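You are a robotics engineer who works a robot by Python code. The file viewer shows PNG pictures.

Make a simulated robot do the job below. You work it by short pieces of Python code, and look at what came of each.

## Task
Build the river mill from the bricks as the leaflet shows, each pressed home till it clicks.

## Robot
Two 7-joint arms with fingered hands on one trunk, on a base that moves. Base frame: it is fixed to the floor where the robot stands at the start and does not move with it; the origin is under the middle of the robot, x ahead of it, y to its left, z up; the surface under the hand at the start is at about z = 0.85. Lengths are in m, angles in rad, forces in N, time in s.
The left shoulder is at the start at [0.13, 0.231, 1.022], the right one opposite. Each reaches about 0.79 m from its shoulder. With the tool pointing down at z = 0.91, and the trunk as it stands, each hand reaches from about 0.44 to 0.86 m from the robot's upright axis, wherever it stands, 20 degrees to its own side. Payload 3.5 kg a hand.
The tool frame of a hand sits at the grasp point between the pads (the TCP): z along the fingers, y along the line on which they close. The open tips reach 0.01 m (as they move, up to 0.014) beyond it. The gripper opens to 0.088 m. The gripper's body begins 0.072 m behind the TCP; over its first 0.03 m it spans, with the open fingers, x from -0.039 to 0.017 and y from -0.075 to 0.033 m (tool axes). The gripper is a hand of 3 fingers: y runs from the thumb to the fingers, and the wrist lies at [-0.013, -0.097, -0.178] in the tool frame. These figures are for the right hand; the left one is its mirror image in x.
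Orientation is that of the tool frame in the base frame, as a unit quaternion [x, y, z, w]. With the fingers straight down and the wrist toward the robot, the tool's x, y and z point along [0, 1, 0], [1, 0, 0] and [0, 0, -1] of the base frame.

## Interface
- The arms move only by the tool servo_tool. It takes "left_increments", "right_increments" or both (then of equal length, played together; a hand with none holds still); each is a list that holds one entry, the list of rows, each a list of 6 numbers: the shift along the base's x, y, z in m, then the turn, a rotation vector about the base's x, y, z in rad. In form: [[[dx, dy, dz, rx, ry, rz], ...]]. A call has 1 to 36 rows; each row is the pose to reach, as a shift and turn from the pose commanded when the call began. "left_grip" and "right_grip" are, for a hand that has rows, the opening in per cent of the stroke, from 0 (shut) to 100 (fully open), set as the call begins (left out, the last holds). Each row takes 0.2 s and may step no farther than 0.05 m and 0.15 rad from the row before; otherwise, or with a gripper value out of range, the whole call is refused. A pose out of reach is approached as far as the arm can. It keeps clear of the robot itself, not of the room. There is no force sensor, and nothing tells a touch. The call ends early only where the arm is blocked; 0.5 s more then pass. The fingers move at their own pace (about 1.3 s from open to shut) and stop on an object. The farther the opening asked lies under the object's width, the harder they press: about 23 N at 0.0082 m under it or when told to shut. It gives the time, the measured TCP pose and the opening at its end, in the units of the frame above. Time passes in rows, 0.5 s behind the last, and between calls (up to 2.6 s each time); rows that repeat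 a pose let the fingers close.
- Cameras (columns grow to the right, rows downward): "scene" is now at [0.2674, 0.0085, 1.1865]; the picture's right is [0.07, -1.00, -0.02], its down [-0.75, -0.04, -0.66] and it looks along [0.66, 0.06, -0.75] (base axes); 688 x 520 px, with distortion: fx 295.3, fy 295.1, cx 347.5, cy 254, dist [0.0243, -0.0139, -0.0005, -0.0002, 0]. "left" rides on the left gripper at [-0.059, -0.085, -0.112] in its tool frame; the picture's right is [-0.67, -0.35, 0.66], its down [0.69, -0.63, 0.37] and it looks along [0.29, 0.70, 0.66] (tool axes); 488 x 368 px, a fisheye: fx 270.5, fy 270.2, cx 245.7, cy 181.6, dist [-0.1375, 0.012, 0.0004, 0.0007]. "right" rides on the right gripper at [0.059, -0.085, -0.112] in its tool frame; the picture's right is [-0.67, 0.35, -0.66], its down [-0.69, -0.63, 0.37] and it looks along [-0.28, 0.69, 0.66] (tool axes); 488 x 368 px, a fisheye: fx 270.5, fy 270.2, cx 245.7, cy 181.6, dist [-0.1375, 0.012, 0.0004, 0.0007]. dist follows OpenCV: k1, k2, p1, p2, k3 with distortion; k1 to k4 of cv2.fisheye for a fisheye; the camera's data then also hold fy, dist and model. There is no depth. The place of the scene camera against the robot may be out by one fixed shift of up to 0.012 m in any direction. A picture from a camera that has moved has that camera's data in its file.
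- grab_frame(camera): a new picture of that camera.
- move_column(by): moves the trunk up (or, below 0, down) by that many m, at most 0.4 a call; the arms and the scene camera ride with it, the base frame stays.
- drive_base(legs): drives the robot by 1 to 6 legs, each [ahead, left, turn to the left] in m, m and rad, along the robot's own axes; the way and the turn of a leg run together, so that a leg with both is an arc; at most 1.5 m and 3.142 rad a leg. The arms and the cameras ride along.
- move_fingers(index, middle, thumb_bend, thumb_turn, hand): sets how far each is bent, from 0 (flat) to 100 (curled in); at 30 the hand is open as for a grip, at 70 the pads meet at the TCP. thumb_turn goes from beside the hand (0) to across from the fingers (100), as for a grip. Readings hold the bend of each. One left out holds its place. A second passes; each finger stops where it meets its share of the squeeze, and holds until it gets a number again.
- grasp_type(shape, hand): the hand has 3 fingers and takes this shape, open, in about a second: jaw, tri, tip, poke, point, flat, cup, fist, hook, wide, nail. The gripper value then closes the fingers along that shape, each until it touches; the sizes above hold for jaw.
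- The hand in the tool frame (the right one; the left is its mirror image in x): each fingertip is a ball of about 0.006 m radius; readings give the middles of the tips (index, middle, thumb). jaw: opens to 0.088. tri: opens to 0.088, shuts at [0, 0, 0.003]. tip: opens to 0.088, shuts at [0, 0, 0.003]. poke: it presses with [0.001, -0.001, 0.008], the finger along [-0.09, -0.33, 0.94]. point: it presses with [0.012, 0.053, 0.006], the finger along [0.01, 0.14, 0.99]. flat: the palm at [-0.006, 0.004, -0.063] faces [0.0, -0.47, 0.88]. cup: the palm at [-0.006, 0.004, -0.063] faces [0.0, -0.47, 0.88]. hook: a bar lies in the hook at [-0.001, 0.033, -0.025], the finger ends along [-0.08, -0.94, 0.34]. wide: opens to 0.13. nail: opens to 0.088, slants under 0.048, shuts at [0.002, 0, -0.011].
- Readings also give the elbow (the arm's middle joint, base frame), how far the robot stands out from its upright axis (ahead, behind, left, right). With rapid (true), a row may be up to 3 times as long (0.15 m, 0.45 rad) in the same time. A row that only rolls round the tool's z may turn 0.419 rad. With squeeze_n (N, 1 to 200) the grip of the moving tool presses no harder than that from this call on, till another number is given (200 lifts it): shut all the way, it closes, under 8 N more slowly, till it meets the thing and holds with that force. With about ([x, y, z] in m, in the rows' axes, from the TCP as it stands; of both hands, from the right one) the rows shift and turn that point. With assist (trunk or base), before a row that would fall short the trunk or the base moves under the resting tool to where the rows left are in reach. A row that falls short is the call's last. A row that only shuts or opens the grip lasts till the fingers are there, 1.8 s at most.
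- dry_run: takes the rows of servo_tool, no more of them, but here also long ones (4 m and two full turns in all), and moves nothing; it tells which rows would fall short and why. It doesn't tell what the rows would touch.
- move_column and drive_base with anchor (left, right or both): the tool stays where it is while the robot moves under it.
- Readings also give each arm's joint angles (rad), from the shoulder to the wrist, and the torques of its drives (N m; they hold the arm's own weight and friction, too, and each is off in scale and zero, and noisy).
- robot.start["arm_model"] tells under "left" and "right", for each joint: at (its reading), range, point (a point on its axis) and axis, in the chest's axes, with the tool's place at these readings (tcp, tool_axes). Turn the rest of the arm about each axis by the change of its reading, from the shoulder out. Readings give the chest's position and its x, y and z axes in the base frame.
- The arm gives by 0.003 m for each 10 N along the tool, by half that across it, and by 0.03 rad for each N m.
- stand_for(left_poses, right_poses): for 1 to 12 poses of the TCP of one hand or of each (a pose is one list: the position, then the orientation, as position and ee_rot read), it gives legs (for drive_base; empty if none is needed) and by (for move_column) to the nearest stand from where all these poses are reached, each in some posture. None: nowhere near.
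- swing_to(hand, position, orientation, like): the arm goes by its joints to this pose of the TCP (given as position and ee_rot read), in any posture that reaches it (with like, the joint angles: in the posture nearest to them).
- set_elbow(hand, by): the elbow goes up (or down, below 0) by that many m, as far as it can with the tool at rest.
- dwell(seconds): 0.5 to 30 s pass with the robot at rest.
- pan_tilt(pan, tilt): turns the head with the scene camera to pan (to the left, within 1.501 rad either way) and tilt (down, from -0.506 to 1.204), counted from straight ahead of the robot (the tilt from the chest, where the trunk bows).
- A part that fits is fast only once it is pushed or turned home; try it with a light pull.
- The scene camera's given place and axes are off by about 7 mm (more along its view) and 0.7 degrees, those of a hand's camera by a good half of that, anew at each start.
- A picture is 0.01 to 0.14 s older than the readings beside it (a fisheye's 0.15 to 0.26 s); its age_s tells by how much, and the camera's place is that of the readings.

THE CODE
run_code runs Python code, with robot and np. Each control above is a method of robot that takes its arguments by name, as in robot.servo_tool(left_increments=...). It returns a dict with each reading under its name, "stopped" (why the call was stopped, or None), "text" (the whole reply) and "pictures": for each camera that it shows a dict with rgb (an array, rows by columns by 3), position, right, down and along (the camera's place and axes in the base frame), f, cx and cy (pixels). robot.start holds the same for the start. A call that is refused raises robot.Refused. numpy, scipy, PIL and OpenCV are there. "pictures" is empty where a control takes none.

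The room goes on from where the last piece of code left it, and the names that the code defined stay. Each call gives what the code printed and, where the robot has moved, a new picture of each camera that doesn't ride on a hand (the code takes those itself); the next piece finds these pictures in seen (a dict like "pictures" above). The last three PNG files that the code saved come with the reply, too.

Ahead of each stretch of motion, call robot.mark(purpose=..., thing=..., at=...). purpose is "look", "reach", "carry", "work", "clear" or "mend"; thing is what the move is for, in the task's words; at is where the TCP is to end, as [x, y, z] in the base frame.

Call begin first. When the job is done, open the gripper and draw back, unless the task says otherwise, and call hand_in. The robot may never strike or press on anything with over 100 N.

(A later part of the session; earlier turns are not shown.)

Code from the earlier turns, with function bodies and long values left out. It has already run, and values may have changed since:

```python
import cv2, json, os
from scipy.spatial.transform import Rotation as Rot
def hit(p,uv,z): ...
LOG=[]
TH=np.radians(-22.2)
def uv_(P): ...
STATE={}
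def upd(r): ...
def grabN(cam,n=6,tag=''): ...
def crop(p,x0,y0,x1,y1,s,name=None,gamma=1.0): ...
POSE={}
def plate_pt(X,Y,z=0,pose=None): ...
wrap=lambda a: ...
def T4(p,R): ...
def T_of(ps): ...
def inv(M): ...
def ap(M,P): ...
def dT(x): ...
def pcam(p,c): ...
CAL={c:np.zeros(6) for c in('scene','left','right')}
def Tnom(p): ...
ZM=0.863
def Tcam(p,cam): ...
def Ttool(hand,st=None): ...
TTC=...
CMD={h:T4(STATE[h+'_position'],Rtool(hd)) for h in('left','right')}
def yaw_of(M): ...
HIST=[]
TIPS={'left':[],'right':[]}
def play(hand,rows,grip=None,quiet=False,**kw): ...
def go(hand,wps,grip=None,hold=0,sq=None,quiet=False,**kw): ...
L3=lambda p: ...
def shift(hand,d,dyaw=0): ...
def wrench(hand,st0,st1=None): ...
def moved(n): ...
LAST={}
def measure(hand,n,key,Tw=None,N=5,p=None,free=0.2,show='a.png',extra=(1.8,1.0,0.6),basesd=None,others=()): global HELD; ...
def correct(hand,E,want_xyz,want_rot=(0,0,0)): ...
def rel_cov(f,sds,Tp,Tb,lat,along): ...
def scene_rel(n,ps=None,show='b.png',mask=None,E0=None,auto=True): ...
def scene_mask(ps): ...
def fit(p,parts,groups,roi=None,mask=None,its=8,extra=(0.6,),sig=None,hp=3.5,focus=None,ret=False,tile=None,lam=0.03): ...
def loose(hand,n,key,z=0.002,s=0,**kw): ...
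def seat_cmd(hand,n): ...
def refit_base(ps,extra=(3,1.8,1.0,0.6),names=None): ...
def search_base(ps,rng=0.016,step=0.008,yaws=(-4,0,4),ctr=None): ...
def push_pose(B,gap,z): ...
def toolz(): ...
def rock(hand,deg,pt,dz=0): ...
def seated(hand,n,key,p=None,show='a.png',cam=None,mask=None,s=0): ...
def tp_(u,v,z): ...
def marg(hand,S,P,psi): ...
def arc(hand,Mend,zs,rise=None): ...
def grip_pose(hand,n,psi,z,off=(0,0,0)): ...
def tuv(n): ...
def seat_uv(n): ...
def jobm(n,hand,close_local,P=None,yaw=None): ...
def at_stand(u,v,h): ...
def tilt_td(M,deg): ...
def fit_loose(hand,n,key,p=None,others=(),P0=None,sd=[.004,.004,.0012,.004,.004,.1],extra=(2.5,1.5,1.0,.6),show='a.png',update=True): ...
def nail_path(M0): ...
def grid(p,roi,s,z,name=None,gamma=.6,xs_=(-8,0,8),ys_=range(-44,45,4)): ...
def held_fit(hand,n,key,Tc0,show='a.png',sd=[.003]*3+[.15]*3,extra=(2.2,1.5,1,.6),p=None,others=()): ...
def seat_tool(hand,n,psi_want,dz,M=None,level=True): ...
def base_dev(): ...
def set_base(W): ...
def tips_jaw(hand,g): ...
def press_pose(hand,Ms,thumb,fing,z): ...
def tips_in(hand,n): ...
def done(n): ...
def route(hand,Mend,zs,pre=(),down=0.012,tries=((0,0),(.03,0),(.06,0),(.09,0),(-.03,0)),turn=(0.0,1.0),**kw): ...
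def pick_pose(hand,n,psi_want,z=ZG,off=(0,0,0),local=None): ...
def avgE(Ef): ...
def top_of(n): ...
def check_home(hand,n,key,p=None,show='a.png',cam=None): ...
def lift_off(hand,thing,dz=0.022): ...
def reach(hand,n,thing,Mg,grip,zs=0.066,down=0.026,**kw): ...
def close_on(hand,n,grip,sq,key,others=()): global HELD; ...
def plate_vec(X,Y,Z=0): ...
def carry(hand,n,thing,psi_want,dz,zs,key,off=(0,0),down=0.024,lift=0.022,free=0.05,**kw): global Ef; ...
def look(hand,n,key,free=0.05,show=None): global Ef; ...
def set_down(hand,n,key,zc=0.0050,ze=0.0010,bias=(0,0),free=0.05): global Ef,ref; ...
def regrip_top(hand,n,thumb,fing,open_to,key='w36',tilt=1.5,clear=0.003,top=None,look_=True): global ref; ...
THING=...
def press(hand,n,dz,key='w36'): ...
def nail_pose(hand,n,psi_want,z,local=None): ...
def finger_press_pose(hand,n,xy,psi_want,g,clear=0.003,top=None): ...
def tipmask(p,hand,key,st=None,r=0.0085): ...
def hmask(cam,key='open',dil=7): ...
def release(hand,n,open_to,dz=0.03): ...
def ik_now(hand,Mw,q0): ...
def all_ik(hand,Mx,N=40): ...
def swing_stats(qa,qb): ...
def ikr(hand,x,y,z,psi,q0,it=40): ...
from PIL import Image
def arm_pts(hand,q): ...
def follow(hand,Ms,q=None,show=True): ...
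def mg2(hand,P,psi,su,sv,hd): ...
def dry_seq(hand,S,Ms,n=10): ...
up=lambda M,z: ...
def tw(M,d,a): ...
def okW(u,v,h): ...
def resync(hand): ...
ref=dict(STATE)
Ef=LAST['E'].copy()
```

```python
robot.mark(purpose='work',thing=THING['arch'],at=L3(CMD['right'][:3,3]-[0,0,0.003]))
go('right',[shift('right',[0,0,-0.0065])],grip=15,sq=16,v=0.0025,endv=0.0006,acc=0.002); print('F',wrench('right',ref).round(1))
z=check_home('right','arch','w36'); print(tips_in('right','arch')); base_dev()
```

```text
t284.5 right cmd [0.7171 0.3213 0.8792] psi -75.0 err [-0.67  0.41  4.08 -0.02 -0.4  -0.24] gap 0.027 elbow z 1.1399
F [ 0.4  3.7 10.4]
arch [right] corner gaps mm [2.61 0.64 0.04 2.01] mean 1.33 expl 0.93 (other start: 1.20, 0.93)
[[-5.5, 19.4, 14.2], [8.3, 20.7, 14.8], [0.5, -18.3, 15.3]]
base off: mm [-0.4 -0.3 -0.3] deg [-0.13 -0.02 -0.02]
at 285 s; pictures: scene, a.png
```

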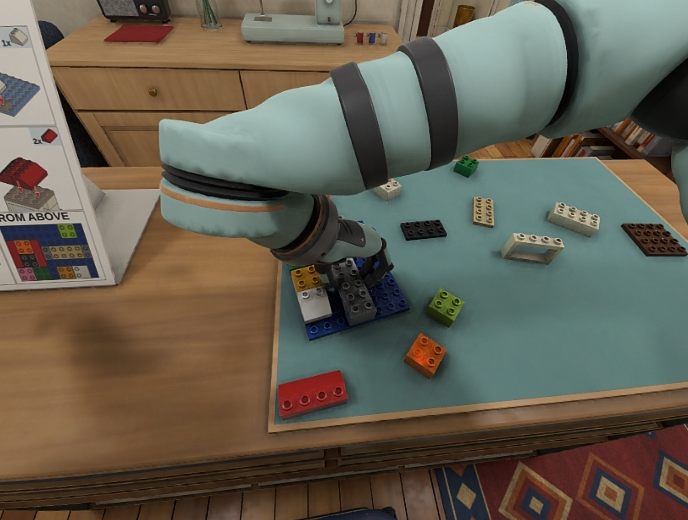

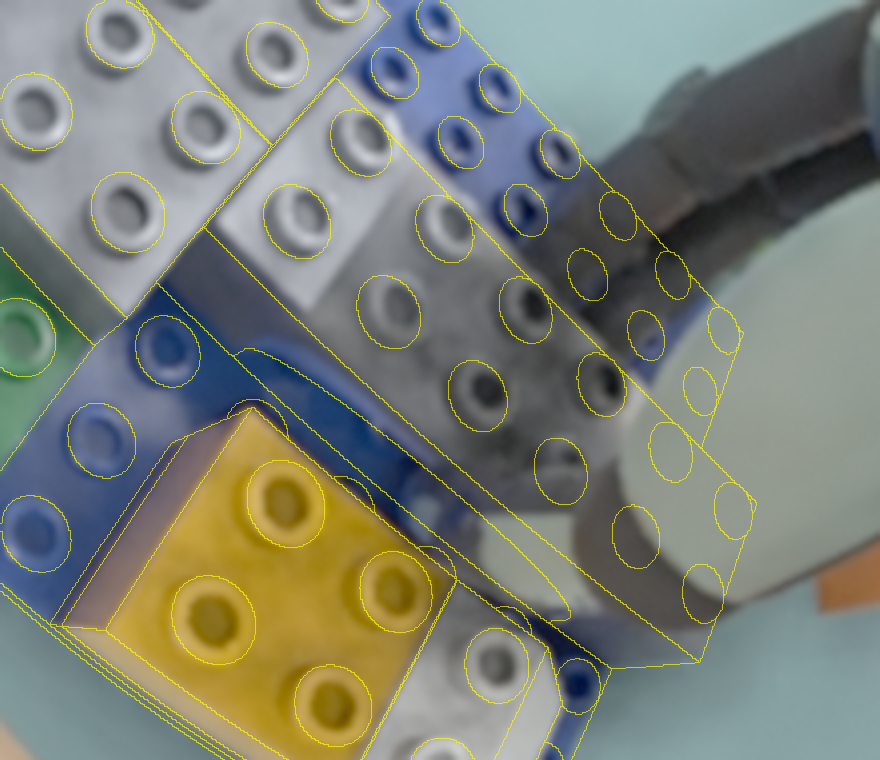

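```python
go('right',[shift('right',[0,0,-0.003])],v=0.0025,endv=0.0008,acc=0.002); print('F',wrench('right',ref).round(1))
z=check_home('right','arch','w36'); print(tips_in('right','arch')); base_dev()
```

```text
t285.2 right cmd [0.7171 0.3213 0.8762] psi -75.0 err [-0.77 -0.09  4.48 -0.02 -0.4  -0.24] gap 0.0268 elbow z 1.1413
F [ 1.9  3.5 15.4]
arch [right] corner gaps mm [ 0.61  0.57 -0.14 -0.1 ] mean 0.23 expl 0.93 (other start: 4.84, 0.84)
[[-5.7, 19.7, 12.8], [8.2, 20.0, 12.9], [0.3, -18.0, 13.9]]
base off: mm [ 0.9 -1.   0.8] deg [-0.16 -0.13  0.02]
at 285 s; pictures: scene, a.png
```

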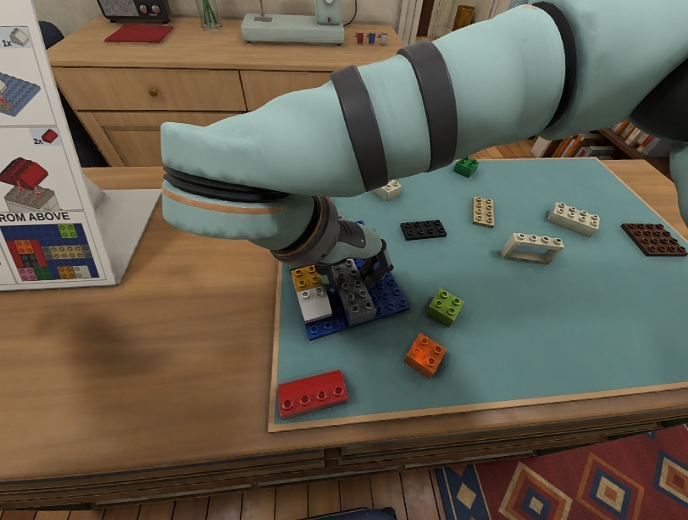

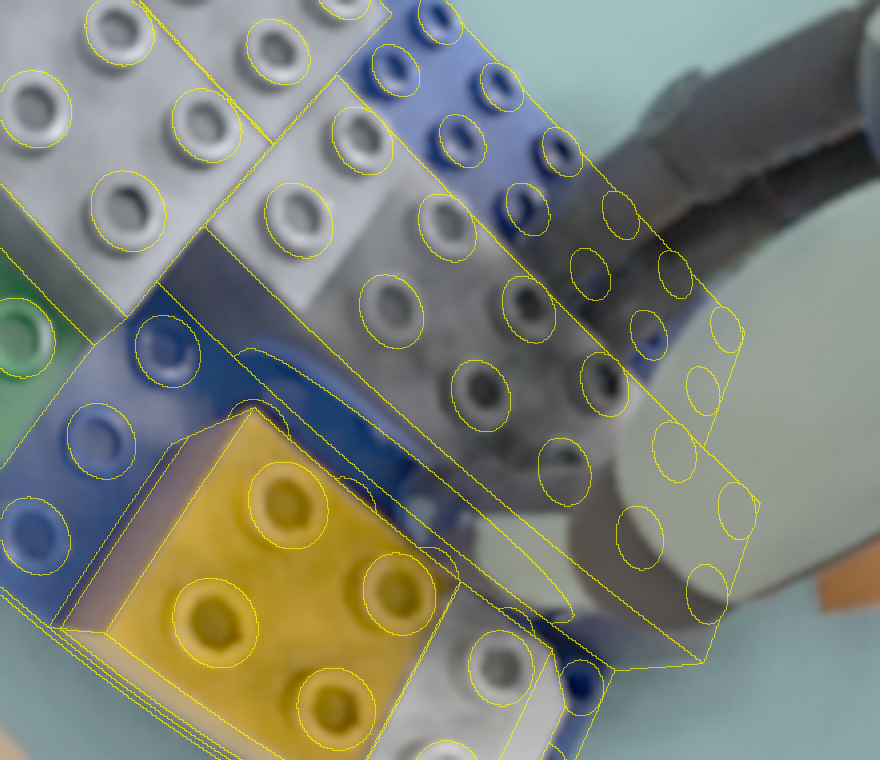

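```python
go('right',[shift('right',[0,0,-0.0016])],v=0.0025,endv=0.001,acc=0.002); print('F',wrench('right',ref).round(1))
z=check_home('right','arch','w36'); print(tips_in('right','arch'))
robot.mark(purpose='clear',thing=THING['arch'],at=L3(CMD['right'][:3,3]+[0,0,0.035]))
play('right',[[0,0,z,0,0,0] for z in (0.006,0.007,0.008,0.016,0.028,0.036)],grip=40,squeeze_n=200)
z=check_home('right','arch','w36'); base_dev(); print(STATE['right_fingertips'])
```

```text
t285.9 right cmd [0.7171 0.3213 0.8746] psi -75.0 err [-0.57  0.11  5.98  0.09 -0.52 -0.24] gap 0.0263 elbow z 1.1401
F [ 0.3  3.6 19.1]
arch [right] corner gaps mm [ 0.31 -0.   -0.34 -0.03] mean -0.01 expl 0.93 (other start: 2.62, 0.82)
[[-5.5, 19.6, 11.7], [8.4, 19.9, 11.9], [-0.1, -19.2, 12.6]]
t287.4 right cmd [0.7171 0.3213 0.9106] psi -75.0 err [-1.17  0.11 -0.22 -0.01 -0.28 -0.24] gap 0.0351 elbow z 1.1649
arch [right] corner gaps mm [-0.01  0.45  0.28 -0.19] mean 0.13 expl 0.92 (other start: 0.09, 0.92)
base off: mm [ 0.  -0.9  2.1] deg [-0.35 -0.13 -0.19]
[[0.0054, 0.0231, 0.0022], [-0.0088, 0.0239, 0.003], [0.0002, -0.0237, 0.0035]]
at 287 s; pictures: scene, a.png
```

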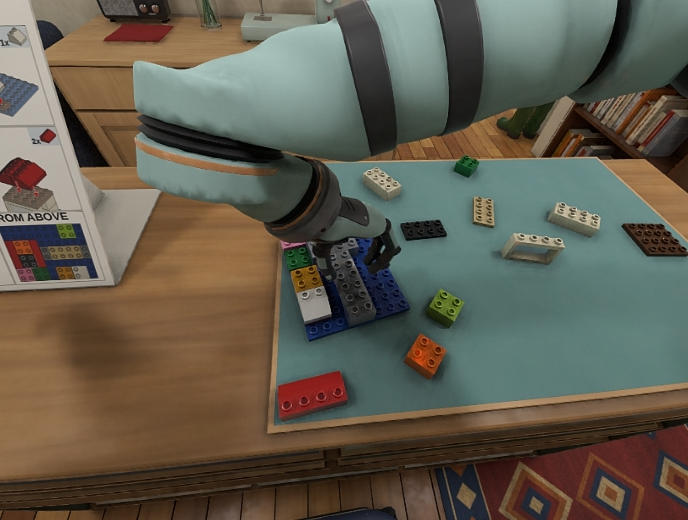

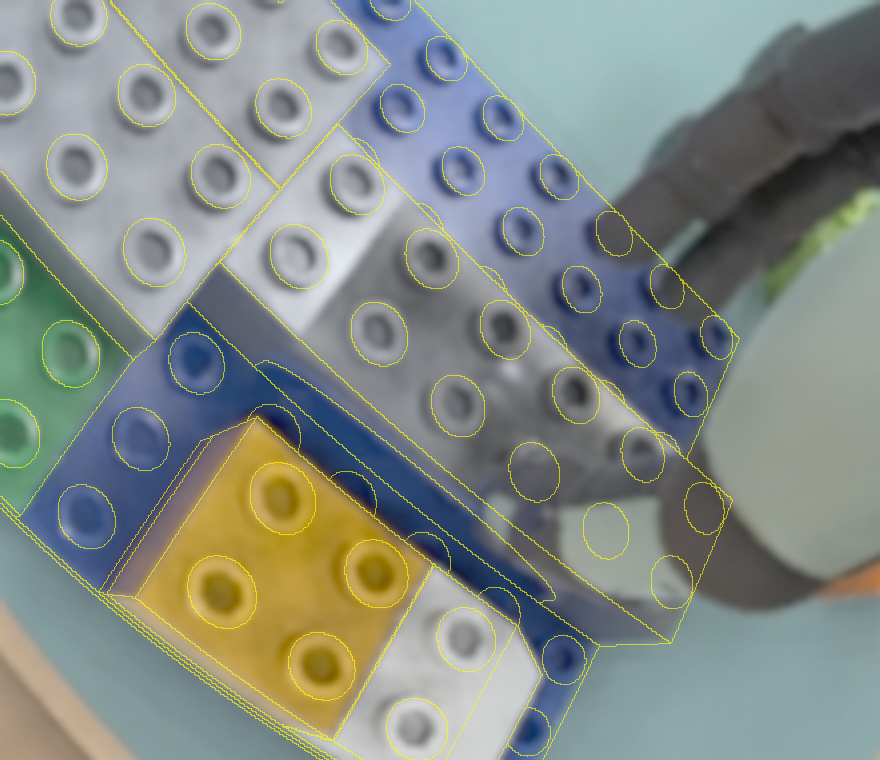

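```python
set_base(LAST['Tb_world']); done('arch')
ii=[i for i,l in enumerate(LOG) if l['cam']=='scene' and l['r'].get('right_shape')=='nail']
print([(i,LOG[i]['tag'],LOG[i]['r']['t'],LOG[i]['r']['right_finger_gap'],round(np.degrees(yaw_of(Ttool('right',LOG[i]['r']))-TH))) for i in ii])
print(sorted(set((g,round(gap*1e3),str(np.round(np.array(t)*1e3).astype(int).tolist())) for g,s,gap,t in TIPS['right'] if s=='nail')))
```

```text
done: ['greenP', 'brownP', 'greyA', 'greyB', 'pink', 'yellow', 'white', 'arch']
[(19, 'nail', 28.9, 0.0421, -71), (21, 'nail', 30.3, 0.0392, -71), (23, 'nail', 31.4, 0.0393, -71), (26, 'nail', 32.9, 0.0303, -71), (28, 'nail', 34.6, 0.0208, -71), (32, 'after miss2', 39.7, 0.0287, -71), (36, 'greenP over', 50.1, 0.0221, -78), (38, 'measure greenP', 51.5, 0.0221, -79), (40, 'measure greenP', 51.5, 0.0221, -79), (42, 'measure greenP', 52.3, 0.0221, -79), (44, 'measure greenP', 53.4, 0.0228, -79), (46, 'measure greenP', 55.6, 0.0409, -79), (94, 'held', 135.5, 0.0173, -5), (96, 'measure brownP', 141.1, 0.0226, -77), (98, 'measure brownP', 142.0, 0.0226, -75), (100, 'measure brownP', 142.0, 0.0226, -75), (102, '', 153.8, 0.0226, -75), (133, '', 216.9, 0.0236, 11), (135, '', 218.0, 0.0236, 10), (137, '', 218.7, 0.0237, 10), (139, '', 219.6, 0.0308, 10)]
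[(0, 20, '[[2, 15, -11], [-7, -3, -47], [2, -19, -11]]'), (0, 21, '[[2, 14, -10], [-7, -3, -47], [1, -19, -10]]'), (0, 30, '[[1, 20, -11], [-8, -3, -41], [1, -23, -11]]'), (15, 14, '[[1, 13, -10], [-7, -3, -40], [2, -13, -12]]'), (15, 22, '[[2, 14, -11], [-7, -3, -43], [1, -21, -12]]'), (20, 24, '[[2, 18, -11], [-8, -3, -46], [3, -17, -11]]'), (20, 28, '[[2, 20, -12], [-8, -3, -46], [0, -19, -12]]'), (25, 17, '[[2, 13, -11], [-8, -3, -44], [2, -16, -12]]'), (25, 23, '[[2, 17, -10], [-7, -3, -41], [0, -16, -13]]'), (25, 23, '[[2, 17, -10], [-7, -3, -41], [1, -17, -12]]'), (25, 23, '[[2, 17, -10], [-7, -3, -41], [2, -18, -11]]'), (25, 28, '[[1, 20, -12], [-7, -3, -40], [0, -21, -11]]'), (27, 22, '[[2, 16, -10], [-7, -3, -41], [2, -20, -11]]'), (27, 23, '[[1, 18, -9], [-7, -3, -41], [1, -20, -12]]'), (27, 23, '[[2, 16, -10], [-7, -3, -42], [2, -19, -12]]'), (27, 24, '[[1, 18, -10], [-7, -4, -40], [1, -19, -12]]'), (27, 25, '[[2, 17, -11], [-8, -3, -43], [1, -20, -12]]'), (27, 27, '[[1, 18, -11], [-7, -2, -40], [2, -19, -12]]'), (32, 29, '[[1, 20, -11], [-7, -2, -40], [1, -21, -11]]'), (32, 30, '[[1, 20, -12], [-7, -2, -40], [1, -21, -11]]'), (42, 37, '[[1, 23, -11], [-7, -3, -41], [1, -25, -11]]'), (43, 31, '[[2, 21, -12], [-8, -3, -46], [1, -22, -13]]'), (44, 39, '[[0, 25, -10], [-8, -3, -41], [1, -26, -11]]'), (44, 39, '[[2, 25, -11], [-7, -2, -40], [1, -25, -11]]'), (44, 40, '[[1, 26, -10], [-8, -3, -39], [1, -26, -11]]'), (44, 40, '[[1, 26, -12], [-8, -3, -41], [0, -26, -12]]'), (44, 41, '[[1, 25, -10], [-8, -3, -39], [1, -26, -11]]'), (46, 41, '[[0, 26, -12], [-7, -3, -40], [1, -27, -10]]'), (46, 41, '[[1, 26, -11], [-7, -3, -40], [1, -27, -11]]'), (47, 42, '[[0, 27, -10], [-8, -3, -40], [1, -29, -11]]'), (47, 42, '[[1, 27, -11], [-7, -4, -40], [0, -28, -11]]'), (48, 42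, '[[-1, 27, -11], [-8, -3, -41], [0, -28, -11]]'), (52, 47, '[[0, 28, -10], [-8, -3, -40], [1, -30, -11]]'), (54, 47, '[[0, 29, -11], [-7, -3, -41], [1, -30, -11]]')]
at 287 s; pictures: none, as the robot has not moved
```

```python
def plane_view(i,hand='right',x=0.001,s=7):
    l=LOG[i]; p=l['p']; Tt=Ttool(hand,l['r']); Tc=Tnom(p)@dT(CAL['scene']); Ti=inv(Tc)@Tt
    yy,zz=np.meshgrid(np.arange(-75,75,1/s),np.arange(-60,15,1/s)); P=np.stack([np.full(yy.shape,x),yy*1e-3,zz*1e-3],-1).reshape(-1,3)
    uv=pcam(p,ap(Ti,P)).reshape(yy.shape+(2,)).astype(np.float32); im=cv2.remap(p['rgb'],uv[...,0],uv[...,1],cv2.INTER_CUBIC); im=(255*(im/255.)**.6).astype(np.uint8)
    for y in range(-70,75,10): cv2.line(im,(int((y+75)*s),0),(int((y+75)*s),im.shape[0]),(255,255,0) if y else (255,0,0),1)
    for z in range(-60,15,10): cv2.line(im,(0,int((z+60)*s)),(im.shape[1],int((z+60)*s)),(255,255,0) if z else (255,0,0),1)
    for t in l['r'][hand+'_fingertips']: cv2.circle(im,(int((t[1]*1e3+75)*s),int((t[2]*1e3+60)*s)),6*s,(255,0,0),1)
    print(i,'camera in tool',(inv(Ti)[:3,3]*1e3).round(0)); return im
Image.fromarray(np.vstack([plane_view(i) for i in (21,36,96)])).save('a.png')
```

```text
21 camera in tool [-317. -365. -312.]
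36 camera in tool [-309.  -12. -263.]
96 camera in tool [-231.  -21. -299.]
at 287 s; pictures: a.png
```

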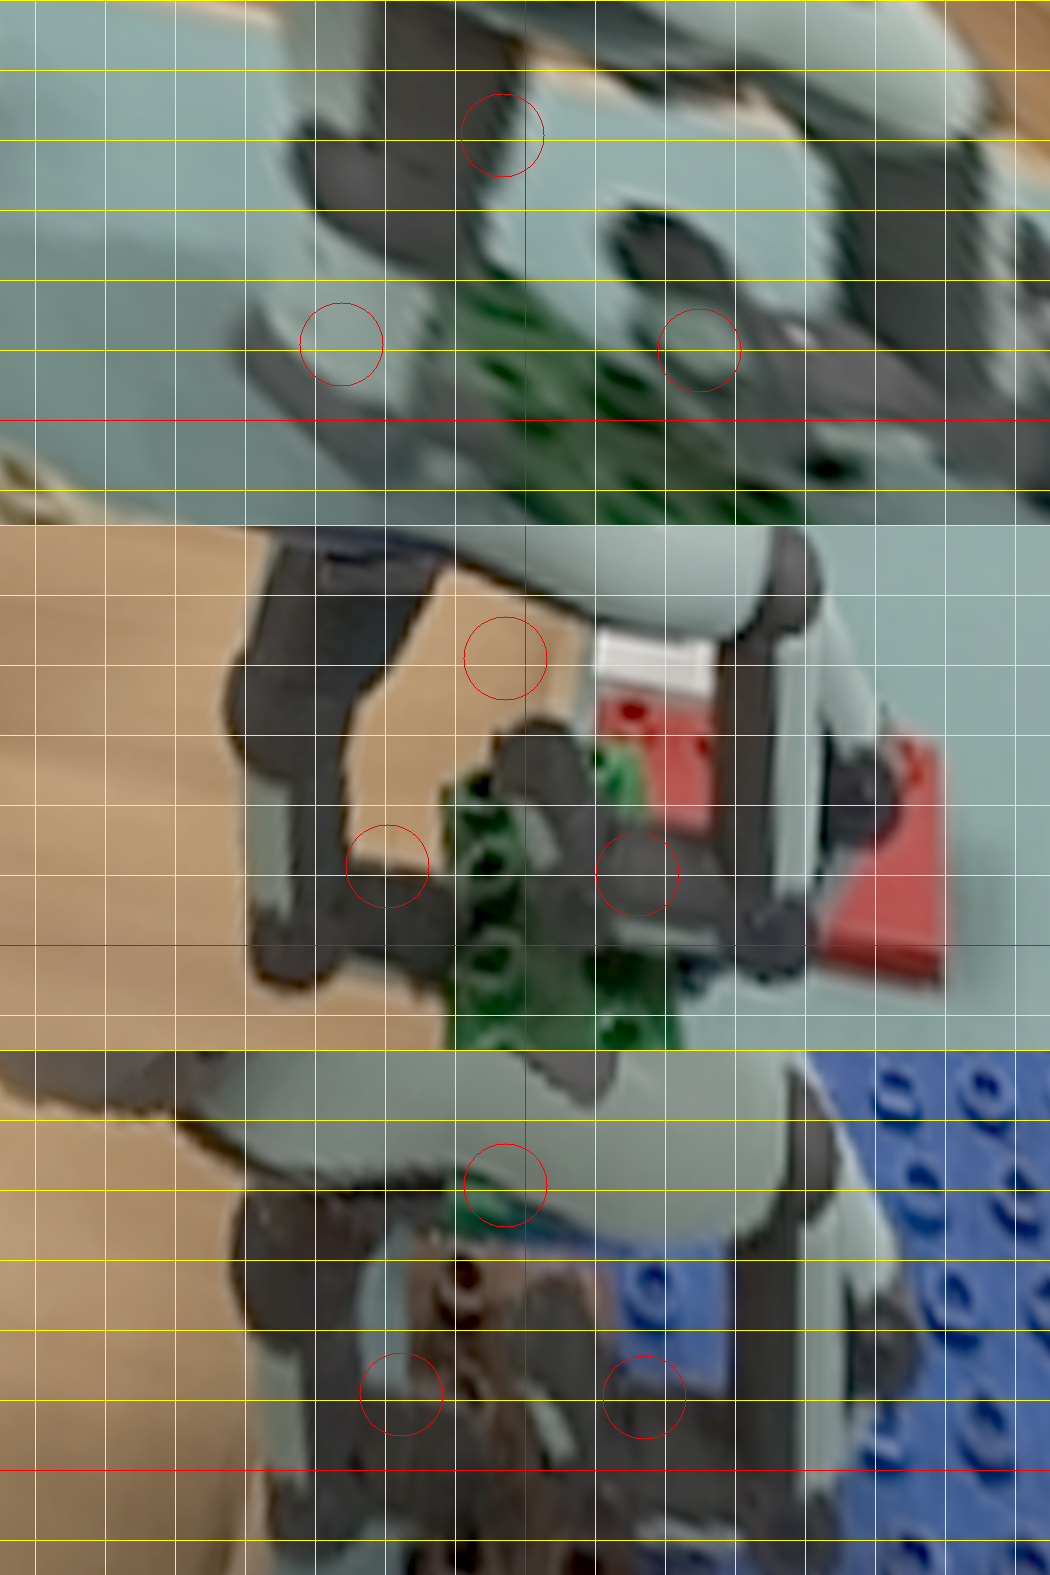

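```python
Mg=nail_pose('right','tan',-100,-0.0055,local=90); print(np.degrees(yaw_of(Mg)-TH))
robot.mark(purpose='reach',thing=THING['tan'],at=L3(Mg[:3,3]))
wp=route('right',up(Mg,0.014),ZM+0.062,down=0.016,endv=0.001,blend=0.006)
r=upd(robot.grasp_type(shape='nail',hand='right')); print(r['stopped'])
go('right',wp,grip=47,sq=200,endv=0.001,blend=0.006)
M,Wc=fit_loose('right','tan','n42'); print(STATE['right_fingertips'])
```

```text
-111.53212169402441
None
t291.3 right cmd [0.7519 0.052  0.8673] psi -111.5 err [-1.61 -0.58  0.07  0.04  0.11 -0.21] gap 0.0415 elbow z 1.1197
tan in tool [-1.1 -2.4  8.5] table [0.6756 0.3337 0.8599] yaw -21.9 cmd frame [0.6764 0.3348 0.8588] expl 0.95 moved [-2.2  1.   1.   0.1 -0.2 -0.3]
[[0.0003, 0.0276, -0.0109], [-0.0081, -0.0035, -0.0399], [-0.0005, -0.0278, -0.0108]]
at 291 s; pictures: scene, a.png
```

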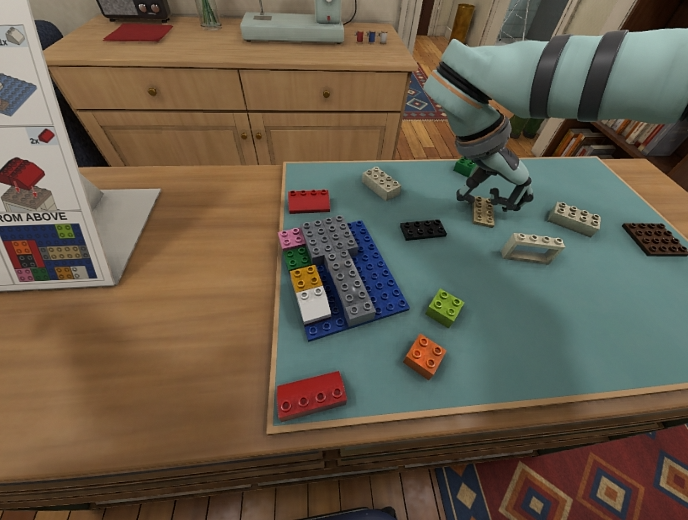

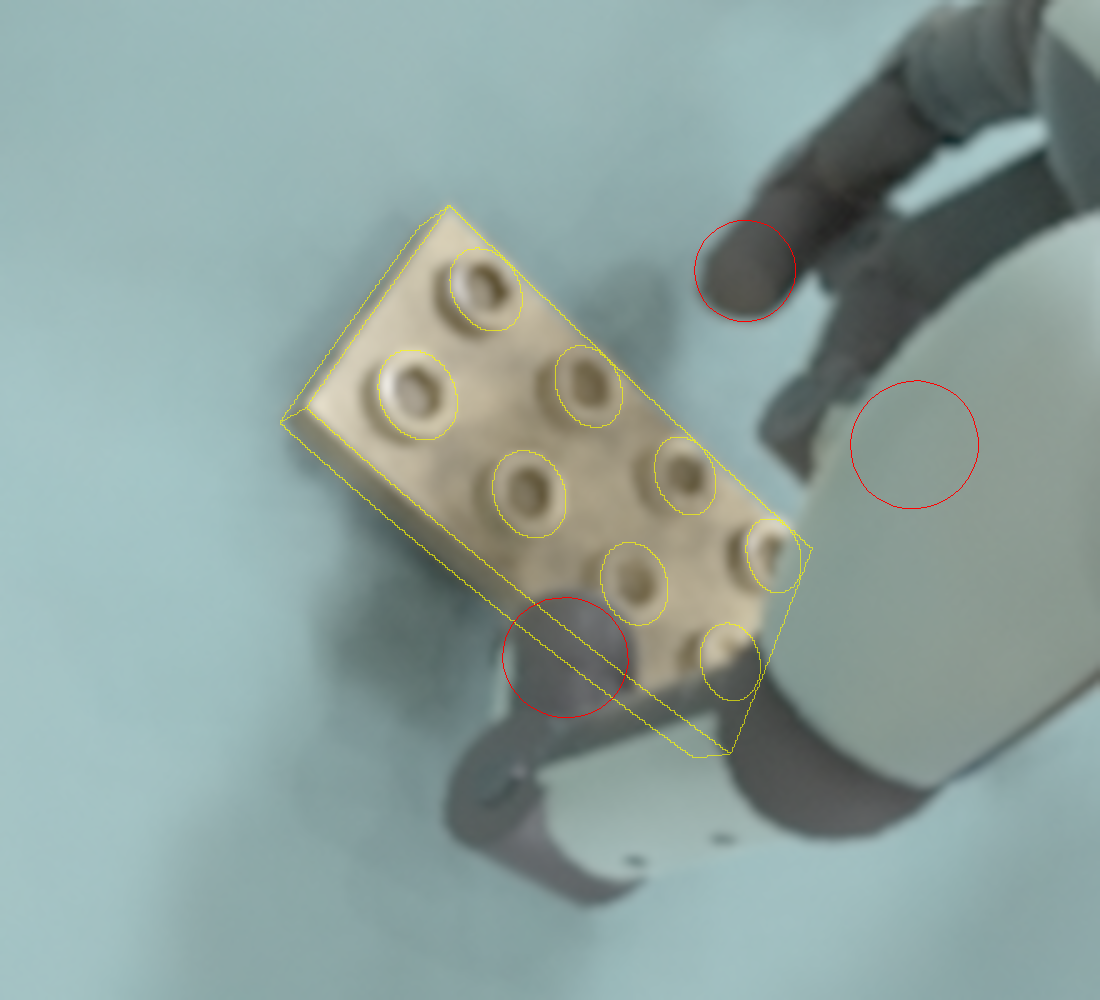

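```python
ref=dict(STATE); R_=CMD['right'][:3,:3]; d=R_@(M[:3,3]-np.array([0.0006,0,-0.0052])); dy=-wrap(np.arctan2(M[1,0],M[0,0])+np.pi/2*0)
dy=-((np.arctan2(M[1,0],M[0,0])+np.pi/2)%np.pi-np.pi/2); print(d,np.degrees(dy))
go('right',[shift('right',[d[0],d[1],d[2]*0.45],dy),shift('right',d,dy)],v=0.005,acc=0.005,endv=0.001,blend=0.001); print('F',wrench('right',ref).round(1))
M,Wc=fit_loose('right','tan','n42'); print(STATE['right_fingertips'])
```

```text
[ 0.0004  0.0028 -0.0137] -0.02370651500441765
t292.4 right cmd [0.7523 0.0548 0.8536] psi -111.6 err [-0.24 -2.42  0.57  0.04  0.11 -0.29] gap 0.0417 elbow z 1.1125
F [-0.4 -0.9  0.7]
tan in tool [ 0.3  0.  -4.6] table [0.6775 0.3324 0.8594] yaw -21.5 cmd frame [0.6761 0.3349 0.8582] expl 0.95 moved [ 2.2 -0.6  0.5  0.  -0.1  0.3]
[[0.0003, 0.0276, -0.0109], [-0.0081, -0.0035, -0.0399], [-0.0005, -0.0278, -0.0108]]
at 292 s; pictures: scene, a.png
```

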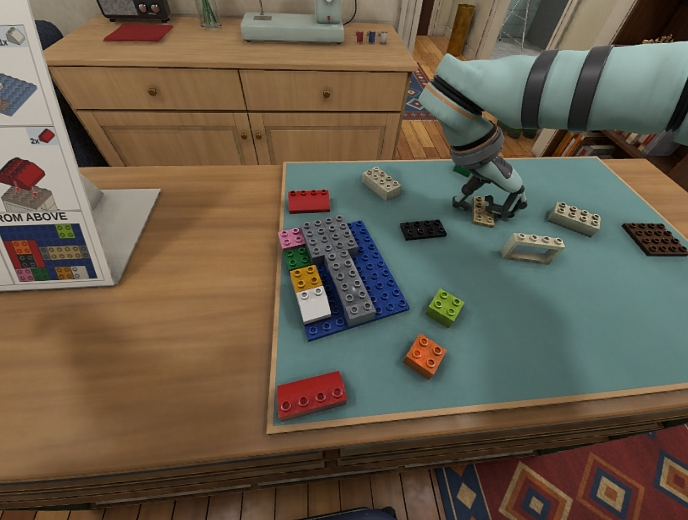

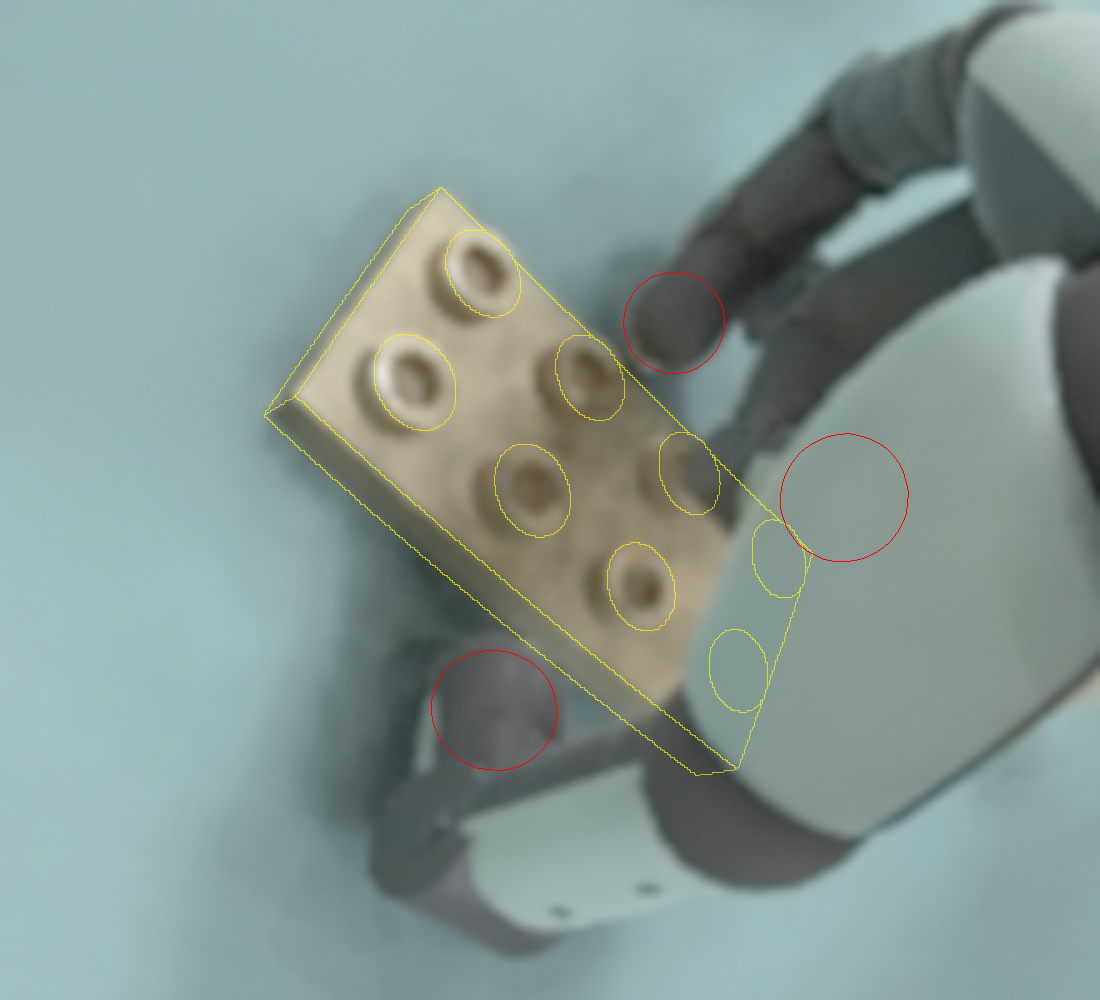

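```python
k=0
Hr=[h for h in HIST if h[0]=='right']
for h,tp in zip(Hr,TIPS['right'][-len(Hr):]):
    st=h[2]
    if st['right_shape']=='nail' and (125<st['t']<142 or 205<st['t']<222): print(st['t'],round((h[1][2,3]-ZM)*1e3,1),round((st['right_position'][2]-ZM)*1e3,1),tp[0],st['right_finger_gap'])
```

```text
126.2 -6.8 -6.4 27 0.0246
127.4 25.2 26.6 27 0.0239
128.8 -7.8 -4.4 47 0.0415
130.1 -7.3 -6.3 15 0.0219
131.5 24.7 25.3 15 0.0137
133.1 -7.2 -4.9 46 0.0406
134.2 -7.2 -5.0 25 0.0276
135.5 16.8 17.2 25 0.0173
141.1 17.6 17.9 25 0.0226
209.5 -5.5 -4.7 47 0.0421
210.7 -7.5 -7.1 20 0.0277
212.0 16.5 15.0 20 0.0238
216.9 16.6 17.5 20 0.0236
218.0 11.3 10.0 20 0.0236
218.7 7.5 8.2 20 0.0237
219.6 8.7 9.3 43 0.0308
221.8 42.7 42.0 52 0.0471
at 292 s; pictures: none, as the robot has not moved
```

```python
play('right',[[0,0,-0.0012,0,0,0],[0,0,-0.002,0,0,0],[0,0,-0.002,0,0,0]],grip=20,squeeze_n=4)
robot.mark(purpose='carry',thing=THING['tan'],at=L3(plate_pt(7,4)+[0,0,0.015]))
play('right',[[0,0,z,0,0,0] for z in (0.006,0.014,0.021,0.024)])
def held_multi(hand,n,key,M,tilts=(0,8,14),zs=(-0.005,-0.009)):
    p=grabN(hand,5,'held '+n); C=TTC[hand]@dT(CAL[hand]); out=[]
    for a in tilts:
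        for z in zs:
            M0=T4([M[0,3],0,z],Rot.from_rotvec([-np.radians(a),0,0]).as_matrix()@M[:3,:3]); T0=inv(C)@M0
            f=fit(p,[(n,T0)],[dict(idx=[0],T=T0,sd=[.003]*3+[.15]*3)],mask=hmask(hand,key,9),extra=(2.2,1.5,1,.6)); out.append((f['expl'],C@f['parts'][0][1]))
    print([round(o[0],2) for o in out]); return held_fit(hand,n,key,max(out,key=lambda o:o[0])[1],p=p,extra=(1,.6))
HELD=held_multi('right','tan','n25',M)
```

```text
t293.4 right cmd [0.7523 0.0548 0.8516] psi -111.6 err [-1.34 -1.62  1.47 -0.06  0.15 -0.29] gap 0.0321 elbow z 1.1123
t294.5 right cmd [0.7523 0.0548 0.8756] psi -111.6 err [-0.24 -1.22 -1.23  0.04  0.11 -0.19] gap 0.0278 elbow z 1.1272
[np.float64(0.94), np.float64(0.71), np.float64(0.94), np.float64(0.7), np.float64(0.94), np.float64(0.94)]
tan in tool mm [ 1.58  0.16 -3.24] up axis deg [-0.6 -5.7] x axis -1.7 expl 0.94 tips in part [[0.6, -20.6, 5.5], [-9.4, -0.4, 42.4], [-0.4, 19.1, 10.5]]
at 295 s; pictures: scene, a.png
```

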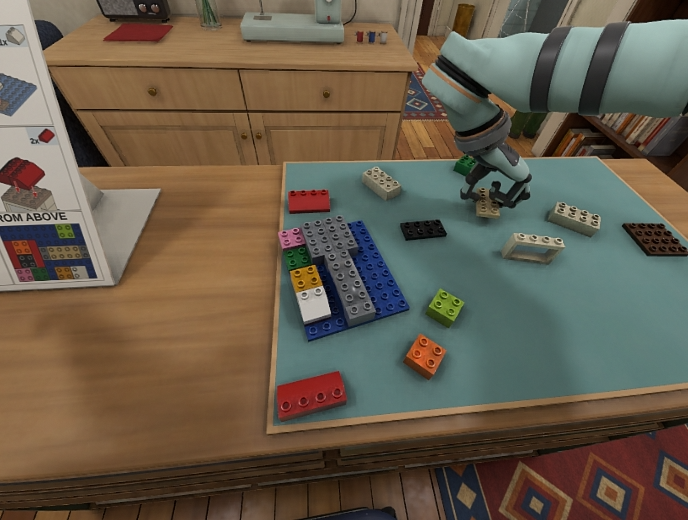

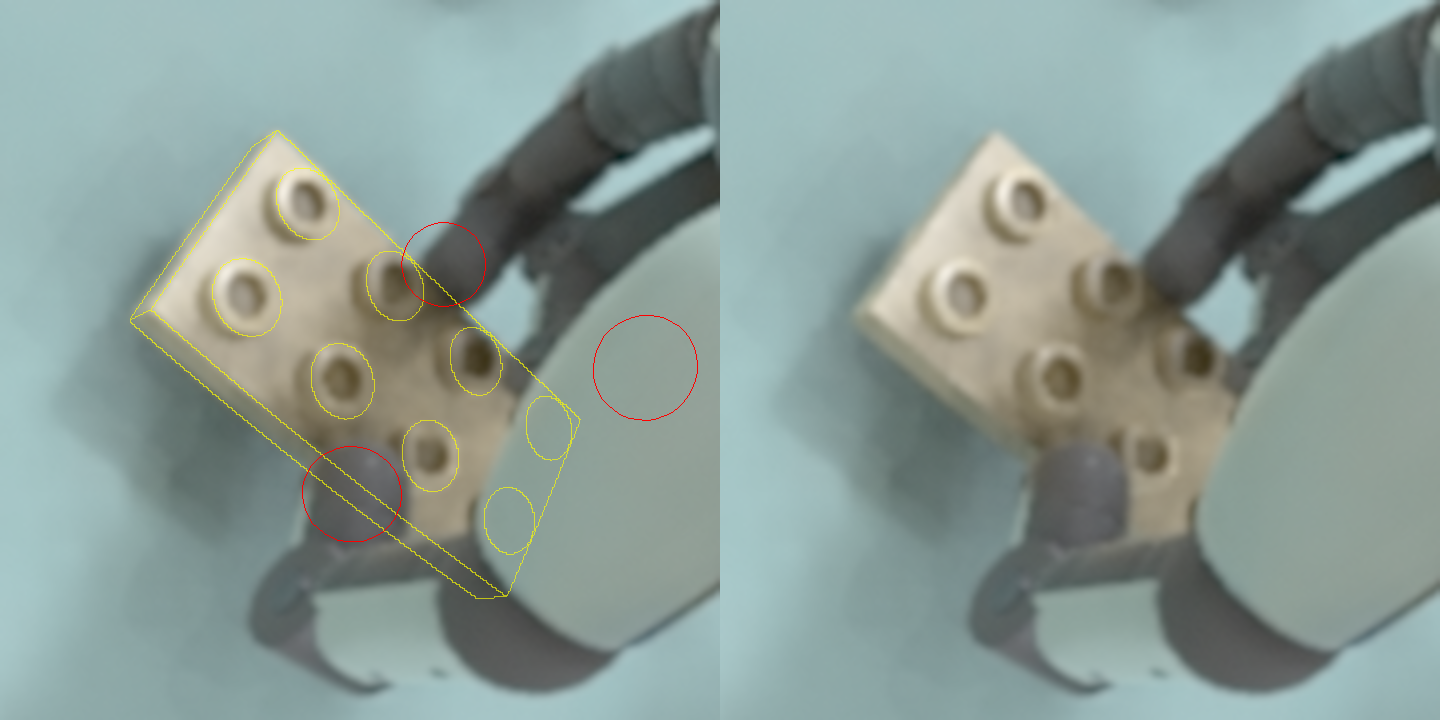

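```python
def seat_tilt(hand,n,psi_want,dz,rot=(0,0,0),off=(0,0)):
    Mt=seat_tool(hand,n,psi_want,dz,level=False); c=(Mt@HELD)[:3,3]; Rb=T_of(POSE['base'])[:3,:3]; Rr=Rot.from_rotvec(Rb@np.radians(rot)).as_matrix()
    return T4(c+plate_vec(*off)+Rr@(Mt[:3,3]-c),Rr@Mt[:3,:3])
moved('tan')
Mh=seat_tilt('right','tan',-76,0.011,rot=(-3,0,0)); print(uv_(Mh[:3,3]),Mh[:3,2])
pk=dict(endv=0.0006,blend=0.006,v=0.03,acc=0.008)
wp=route('right',Mh,ZM+0.056,down=0.012,**pk); go('right',wp,**pk)
look('right','tan','n25',free=0.12,show='b.png'); base_dev(); print(tips_in('right','tan'))
```

```text
[[0.539  0.5708 0.8923]] [ 0.0147  0.1505 -0.9885]
t297.7 right cmd [0.7147 0.3248 0.8923] psi -78.1 err [ 0.27 -0.31 -0.47 -0.11 -0.14 -0.16] gap 0.0179 elbow z 1.1302
tan vs seat dXYZ [-4.2  -5.93 17.17] rot [-20.09  -2.42  -3.78] expl 0.93 sd mm [[0.01, 0.01, 0.03], [0.17, 0.39, 0.31]] | base shift [-0.3  1.4 -1.7 -0.  -0.2  0.1]
   in tool [ 4.81 -6.9  -7.9 ] tilt [ 1.9 11.4]
   scene dXYZ [-4.26 -7.44 17.12] rot [-20.08  -2.28  -3.93] expl 0.94 chi 4.9 => fused [-4.31 -6.16 17.41] +- [0.28 0.31 0.54]
base off: mm [-0.2  1.4 -1.8] deg [-0.03 -0.19  0.07]
[[-0.8, 15.7, 15.9], [8.4, 2.3, 47.6], [-0.5, -13.0, 22.3]]
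at 298 s; pictures: scene, a.png, b.png
```

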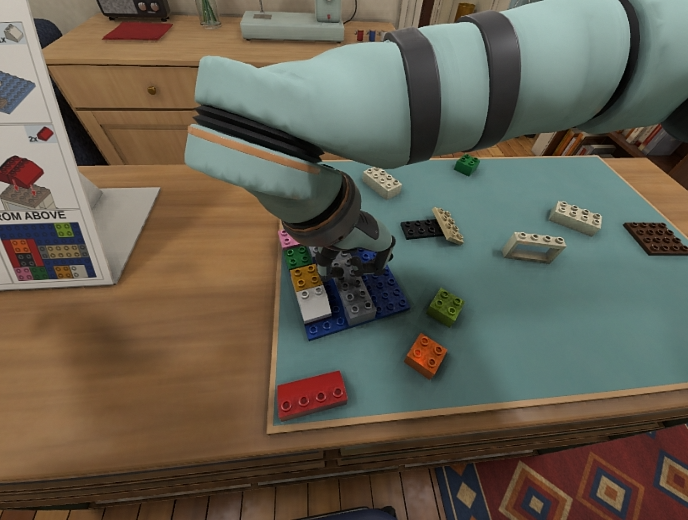

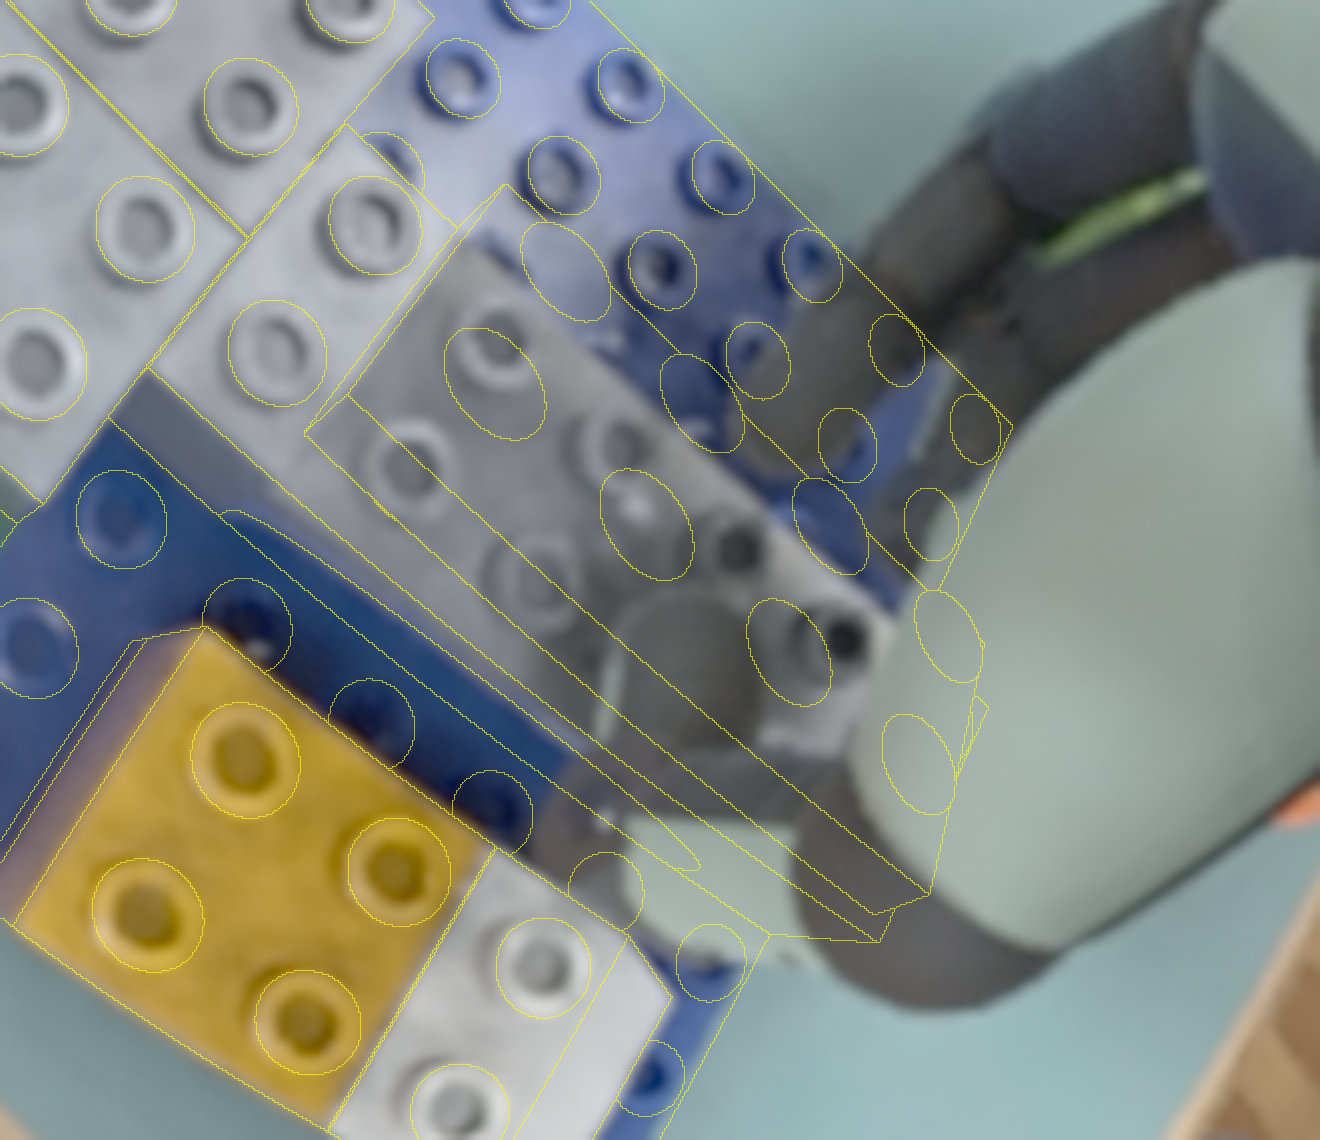

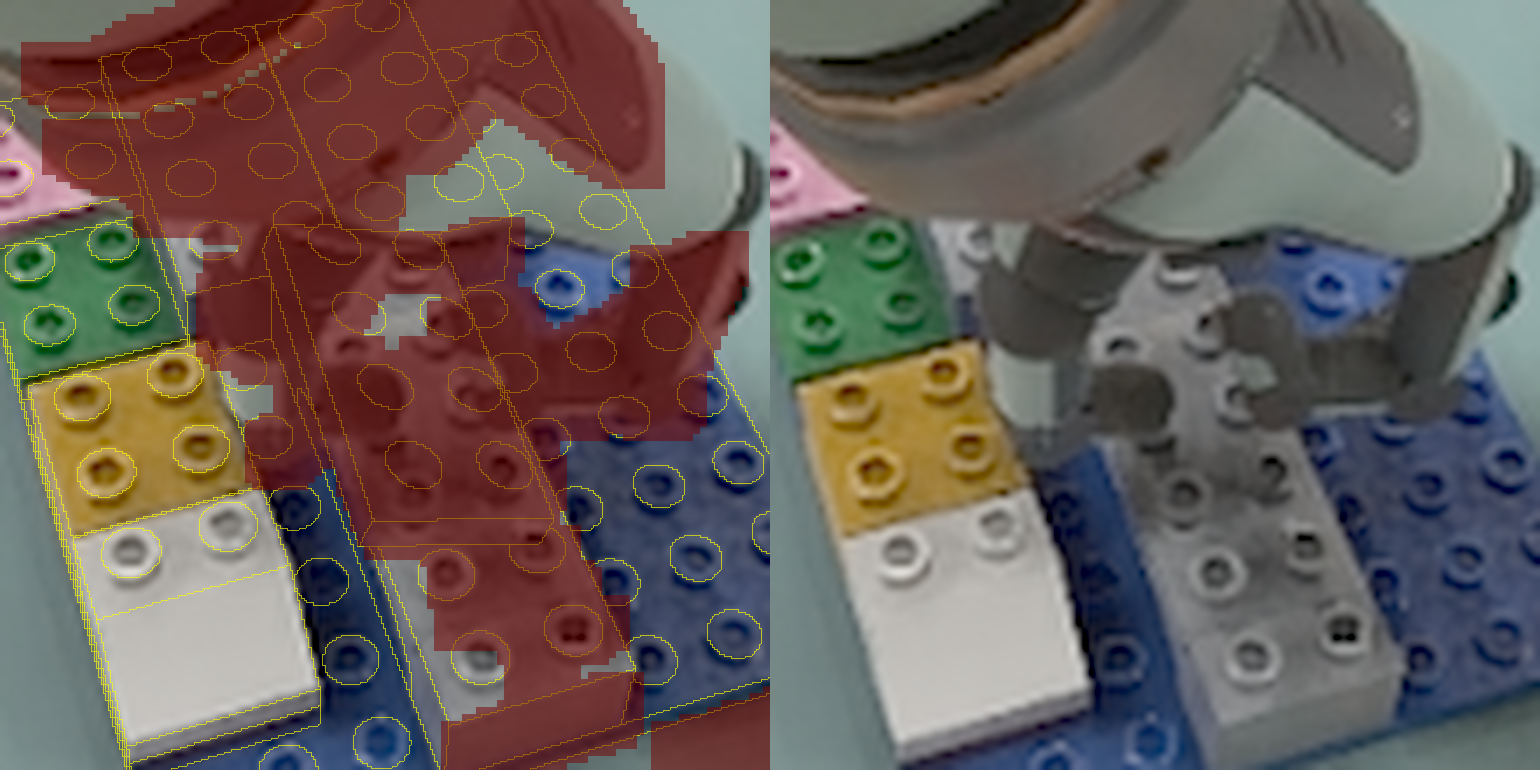

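```python
ps=grabN('scene',8,'tan fell'); crop(ps,390,195,480,255,12,'b.png',.6)
Tw=Tcam(ps,'scene'); Ti=inv(Tw)
for px in ((433,210),(443,207),(464,241),(449,241),(400,222),(402,240),(446,236)):
    print(px,[uv_(hit(ps,[px],ZM+z))[0].round(3) for z in (0.006,0.016)])
```

```text
(433, 210) [array([0.685, 0.411, 0.865]), array([0.674, 0.417, 0.875])]
(443, 207) [array([0.691, 0.392, 0.865]), array([0.68 , 0.399, 0.875])]
(464, 241) [array([0.616, 0.384, 0.865]), array([0.608, 0.391, 0.875])]
(449, 241) [array([0.618, 0.407, 0.865]), array([0.609, 0.413, 0.875])]
(400, 222) [array([0.661, 0.471, 0.865]), array([0.651, 0.475, 0.875])]
(402, 240) [array([0.624, 0.476, 0.865]), array([0.615, 0.48 , 0.875])]
(446, 236) [array([0.628, 0.408, 0.865]), array([0.619, 0.414, 0.875])]
at 298 s; pictures: b.png
```

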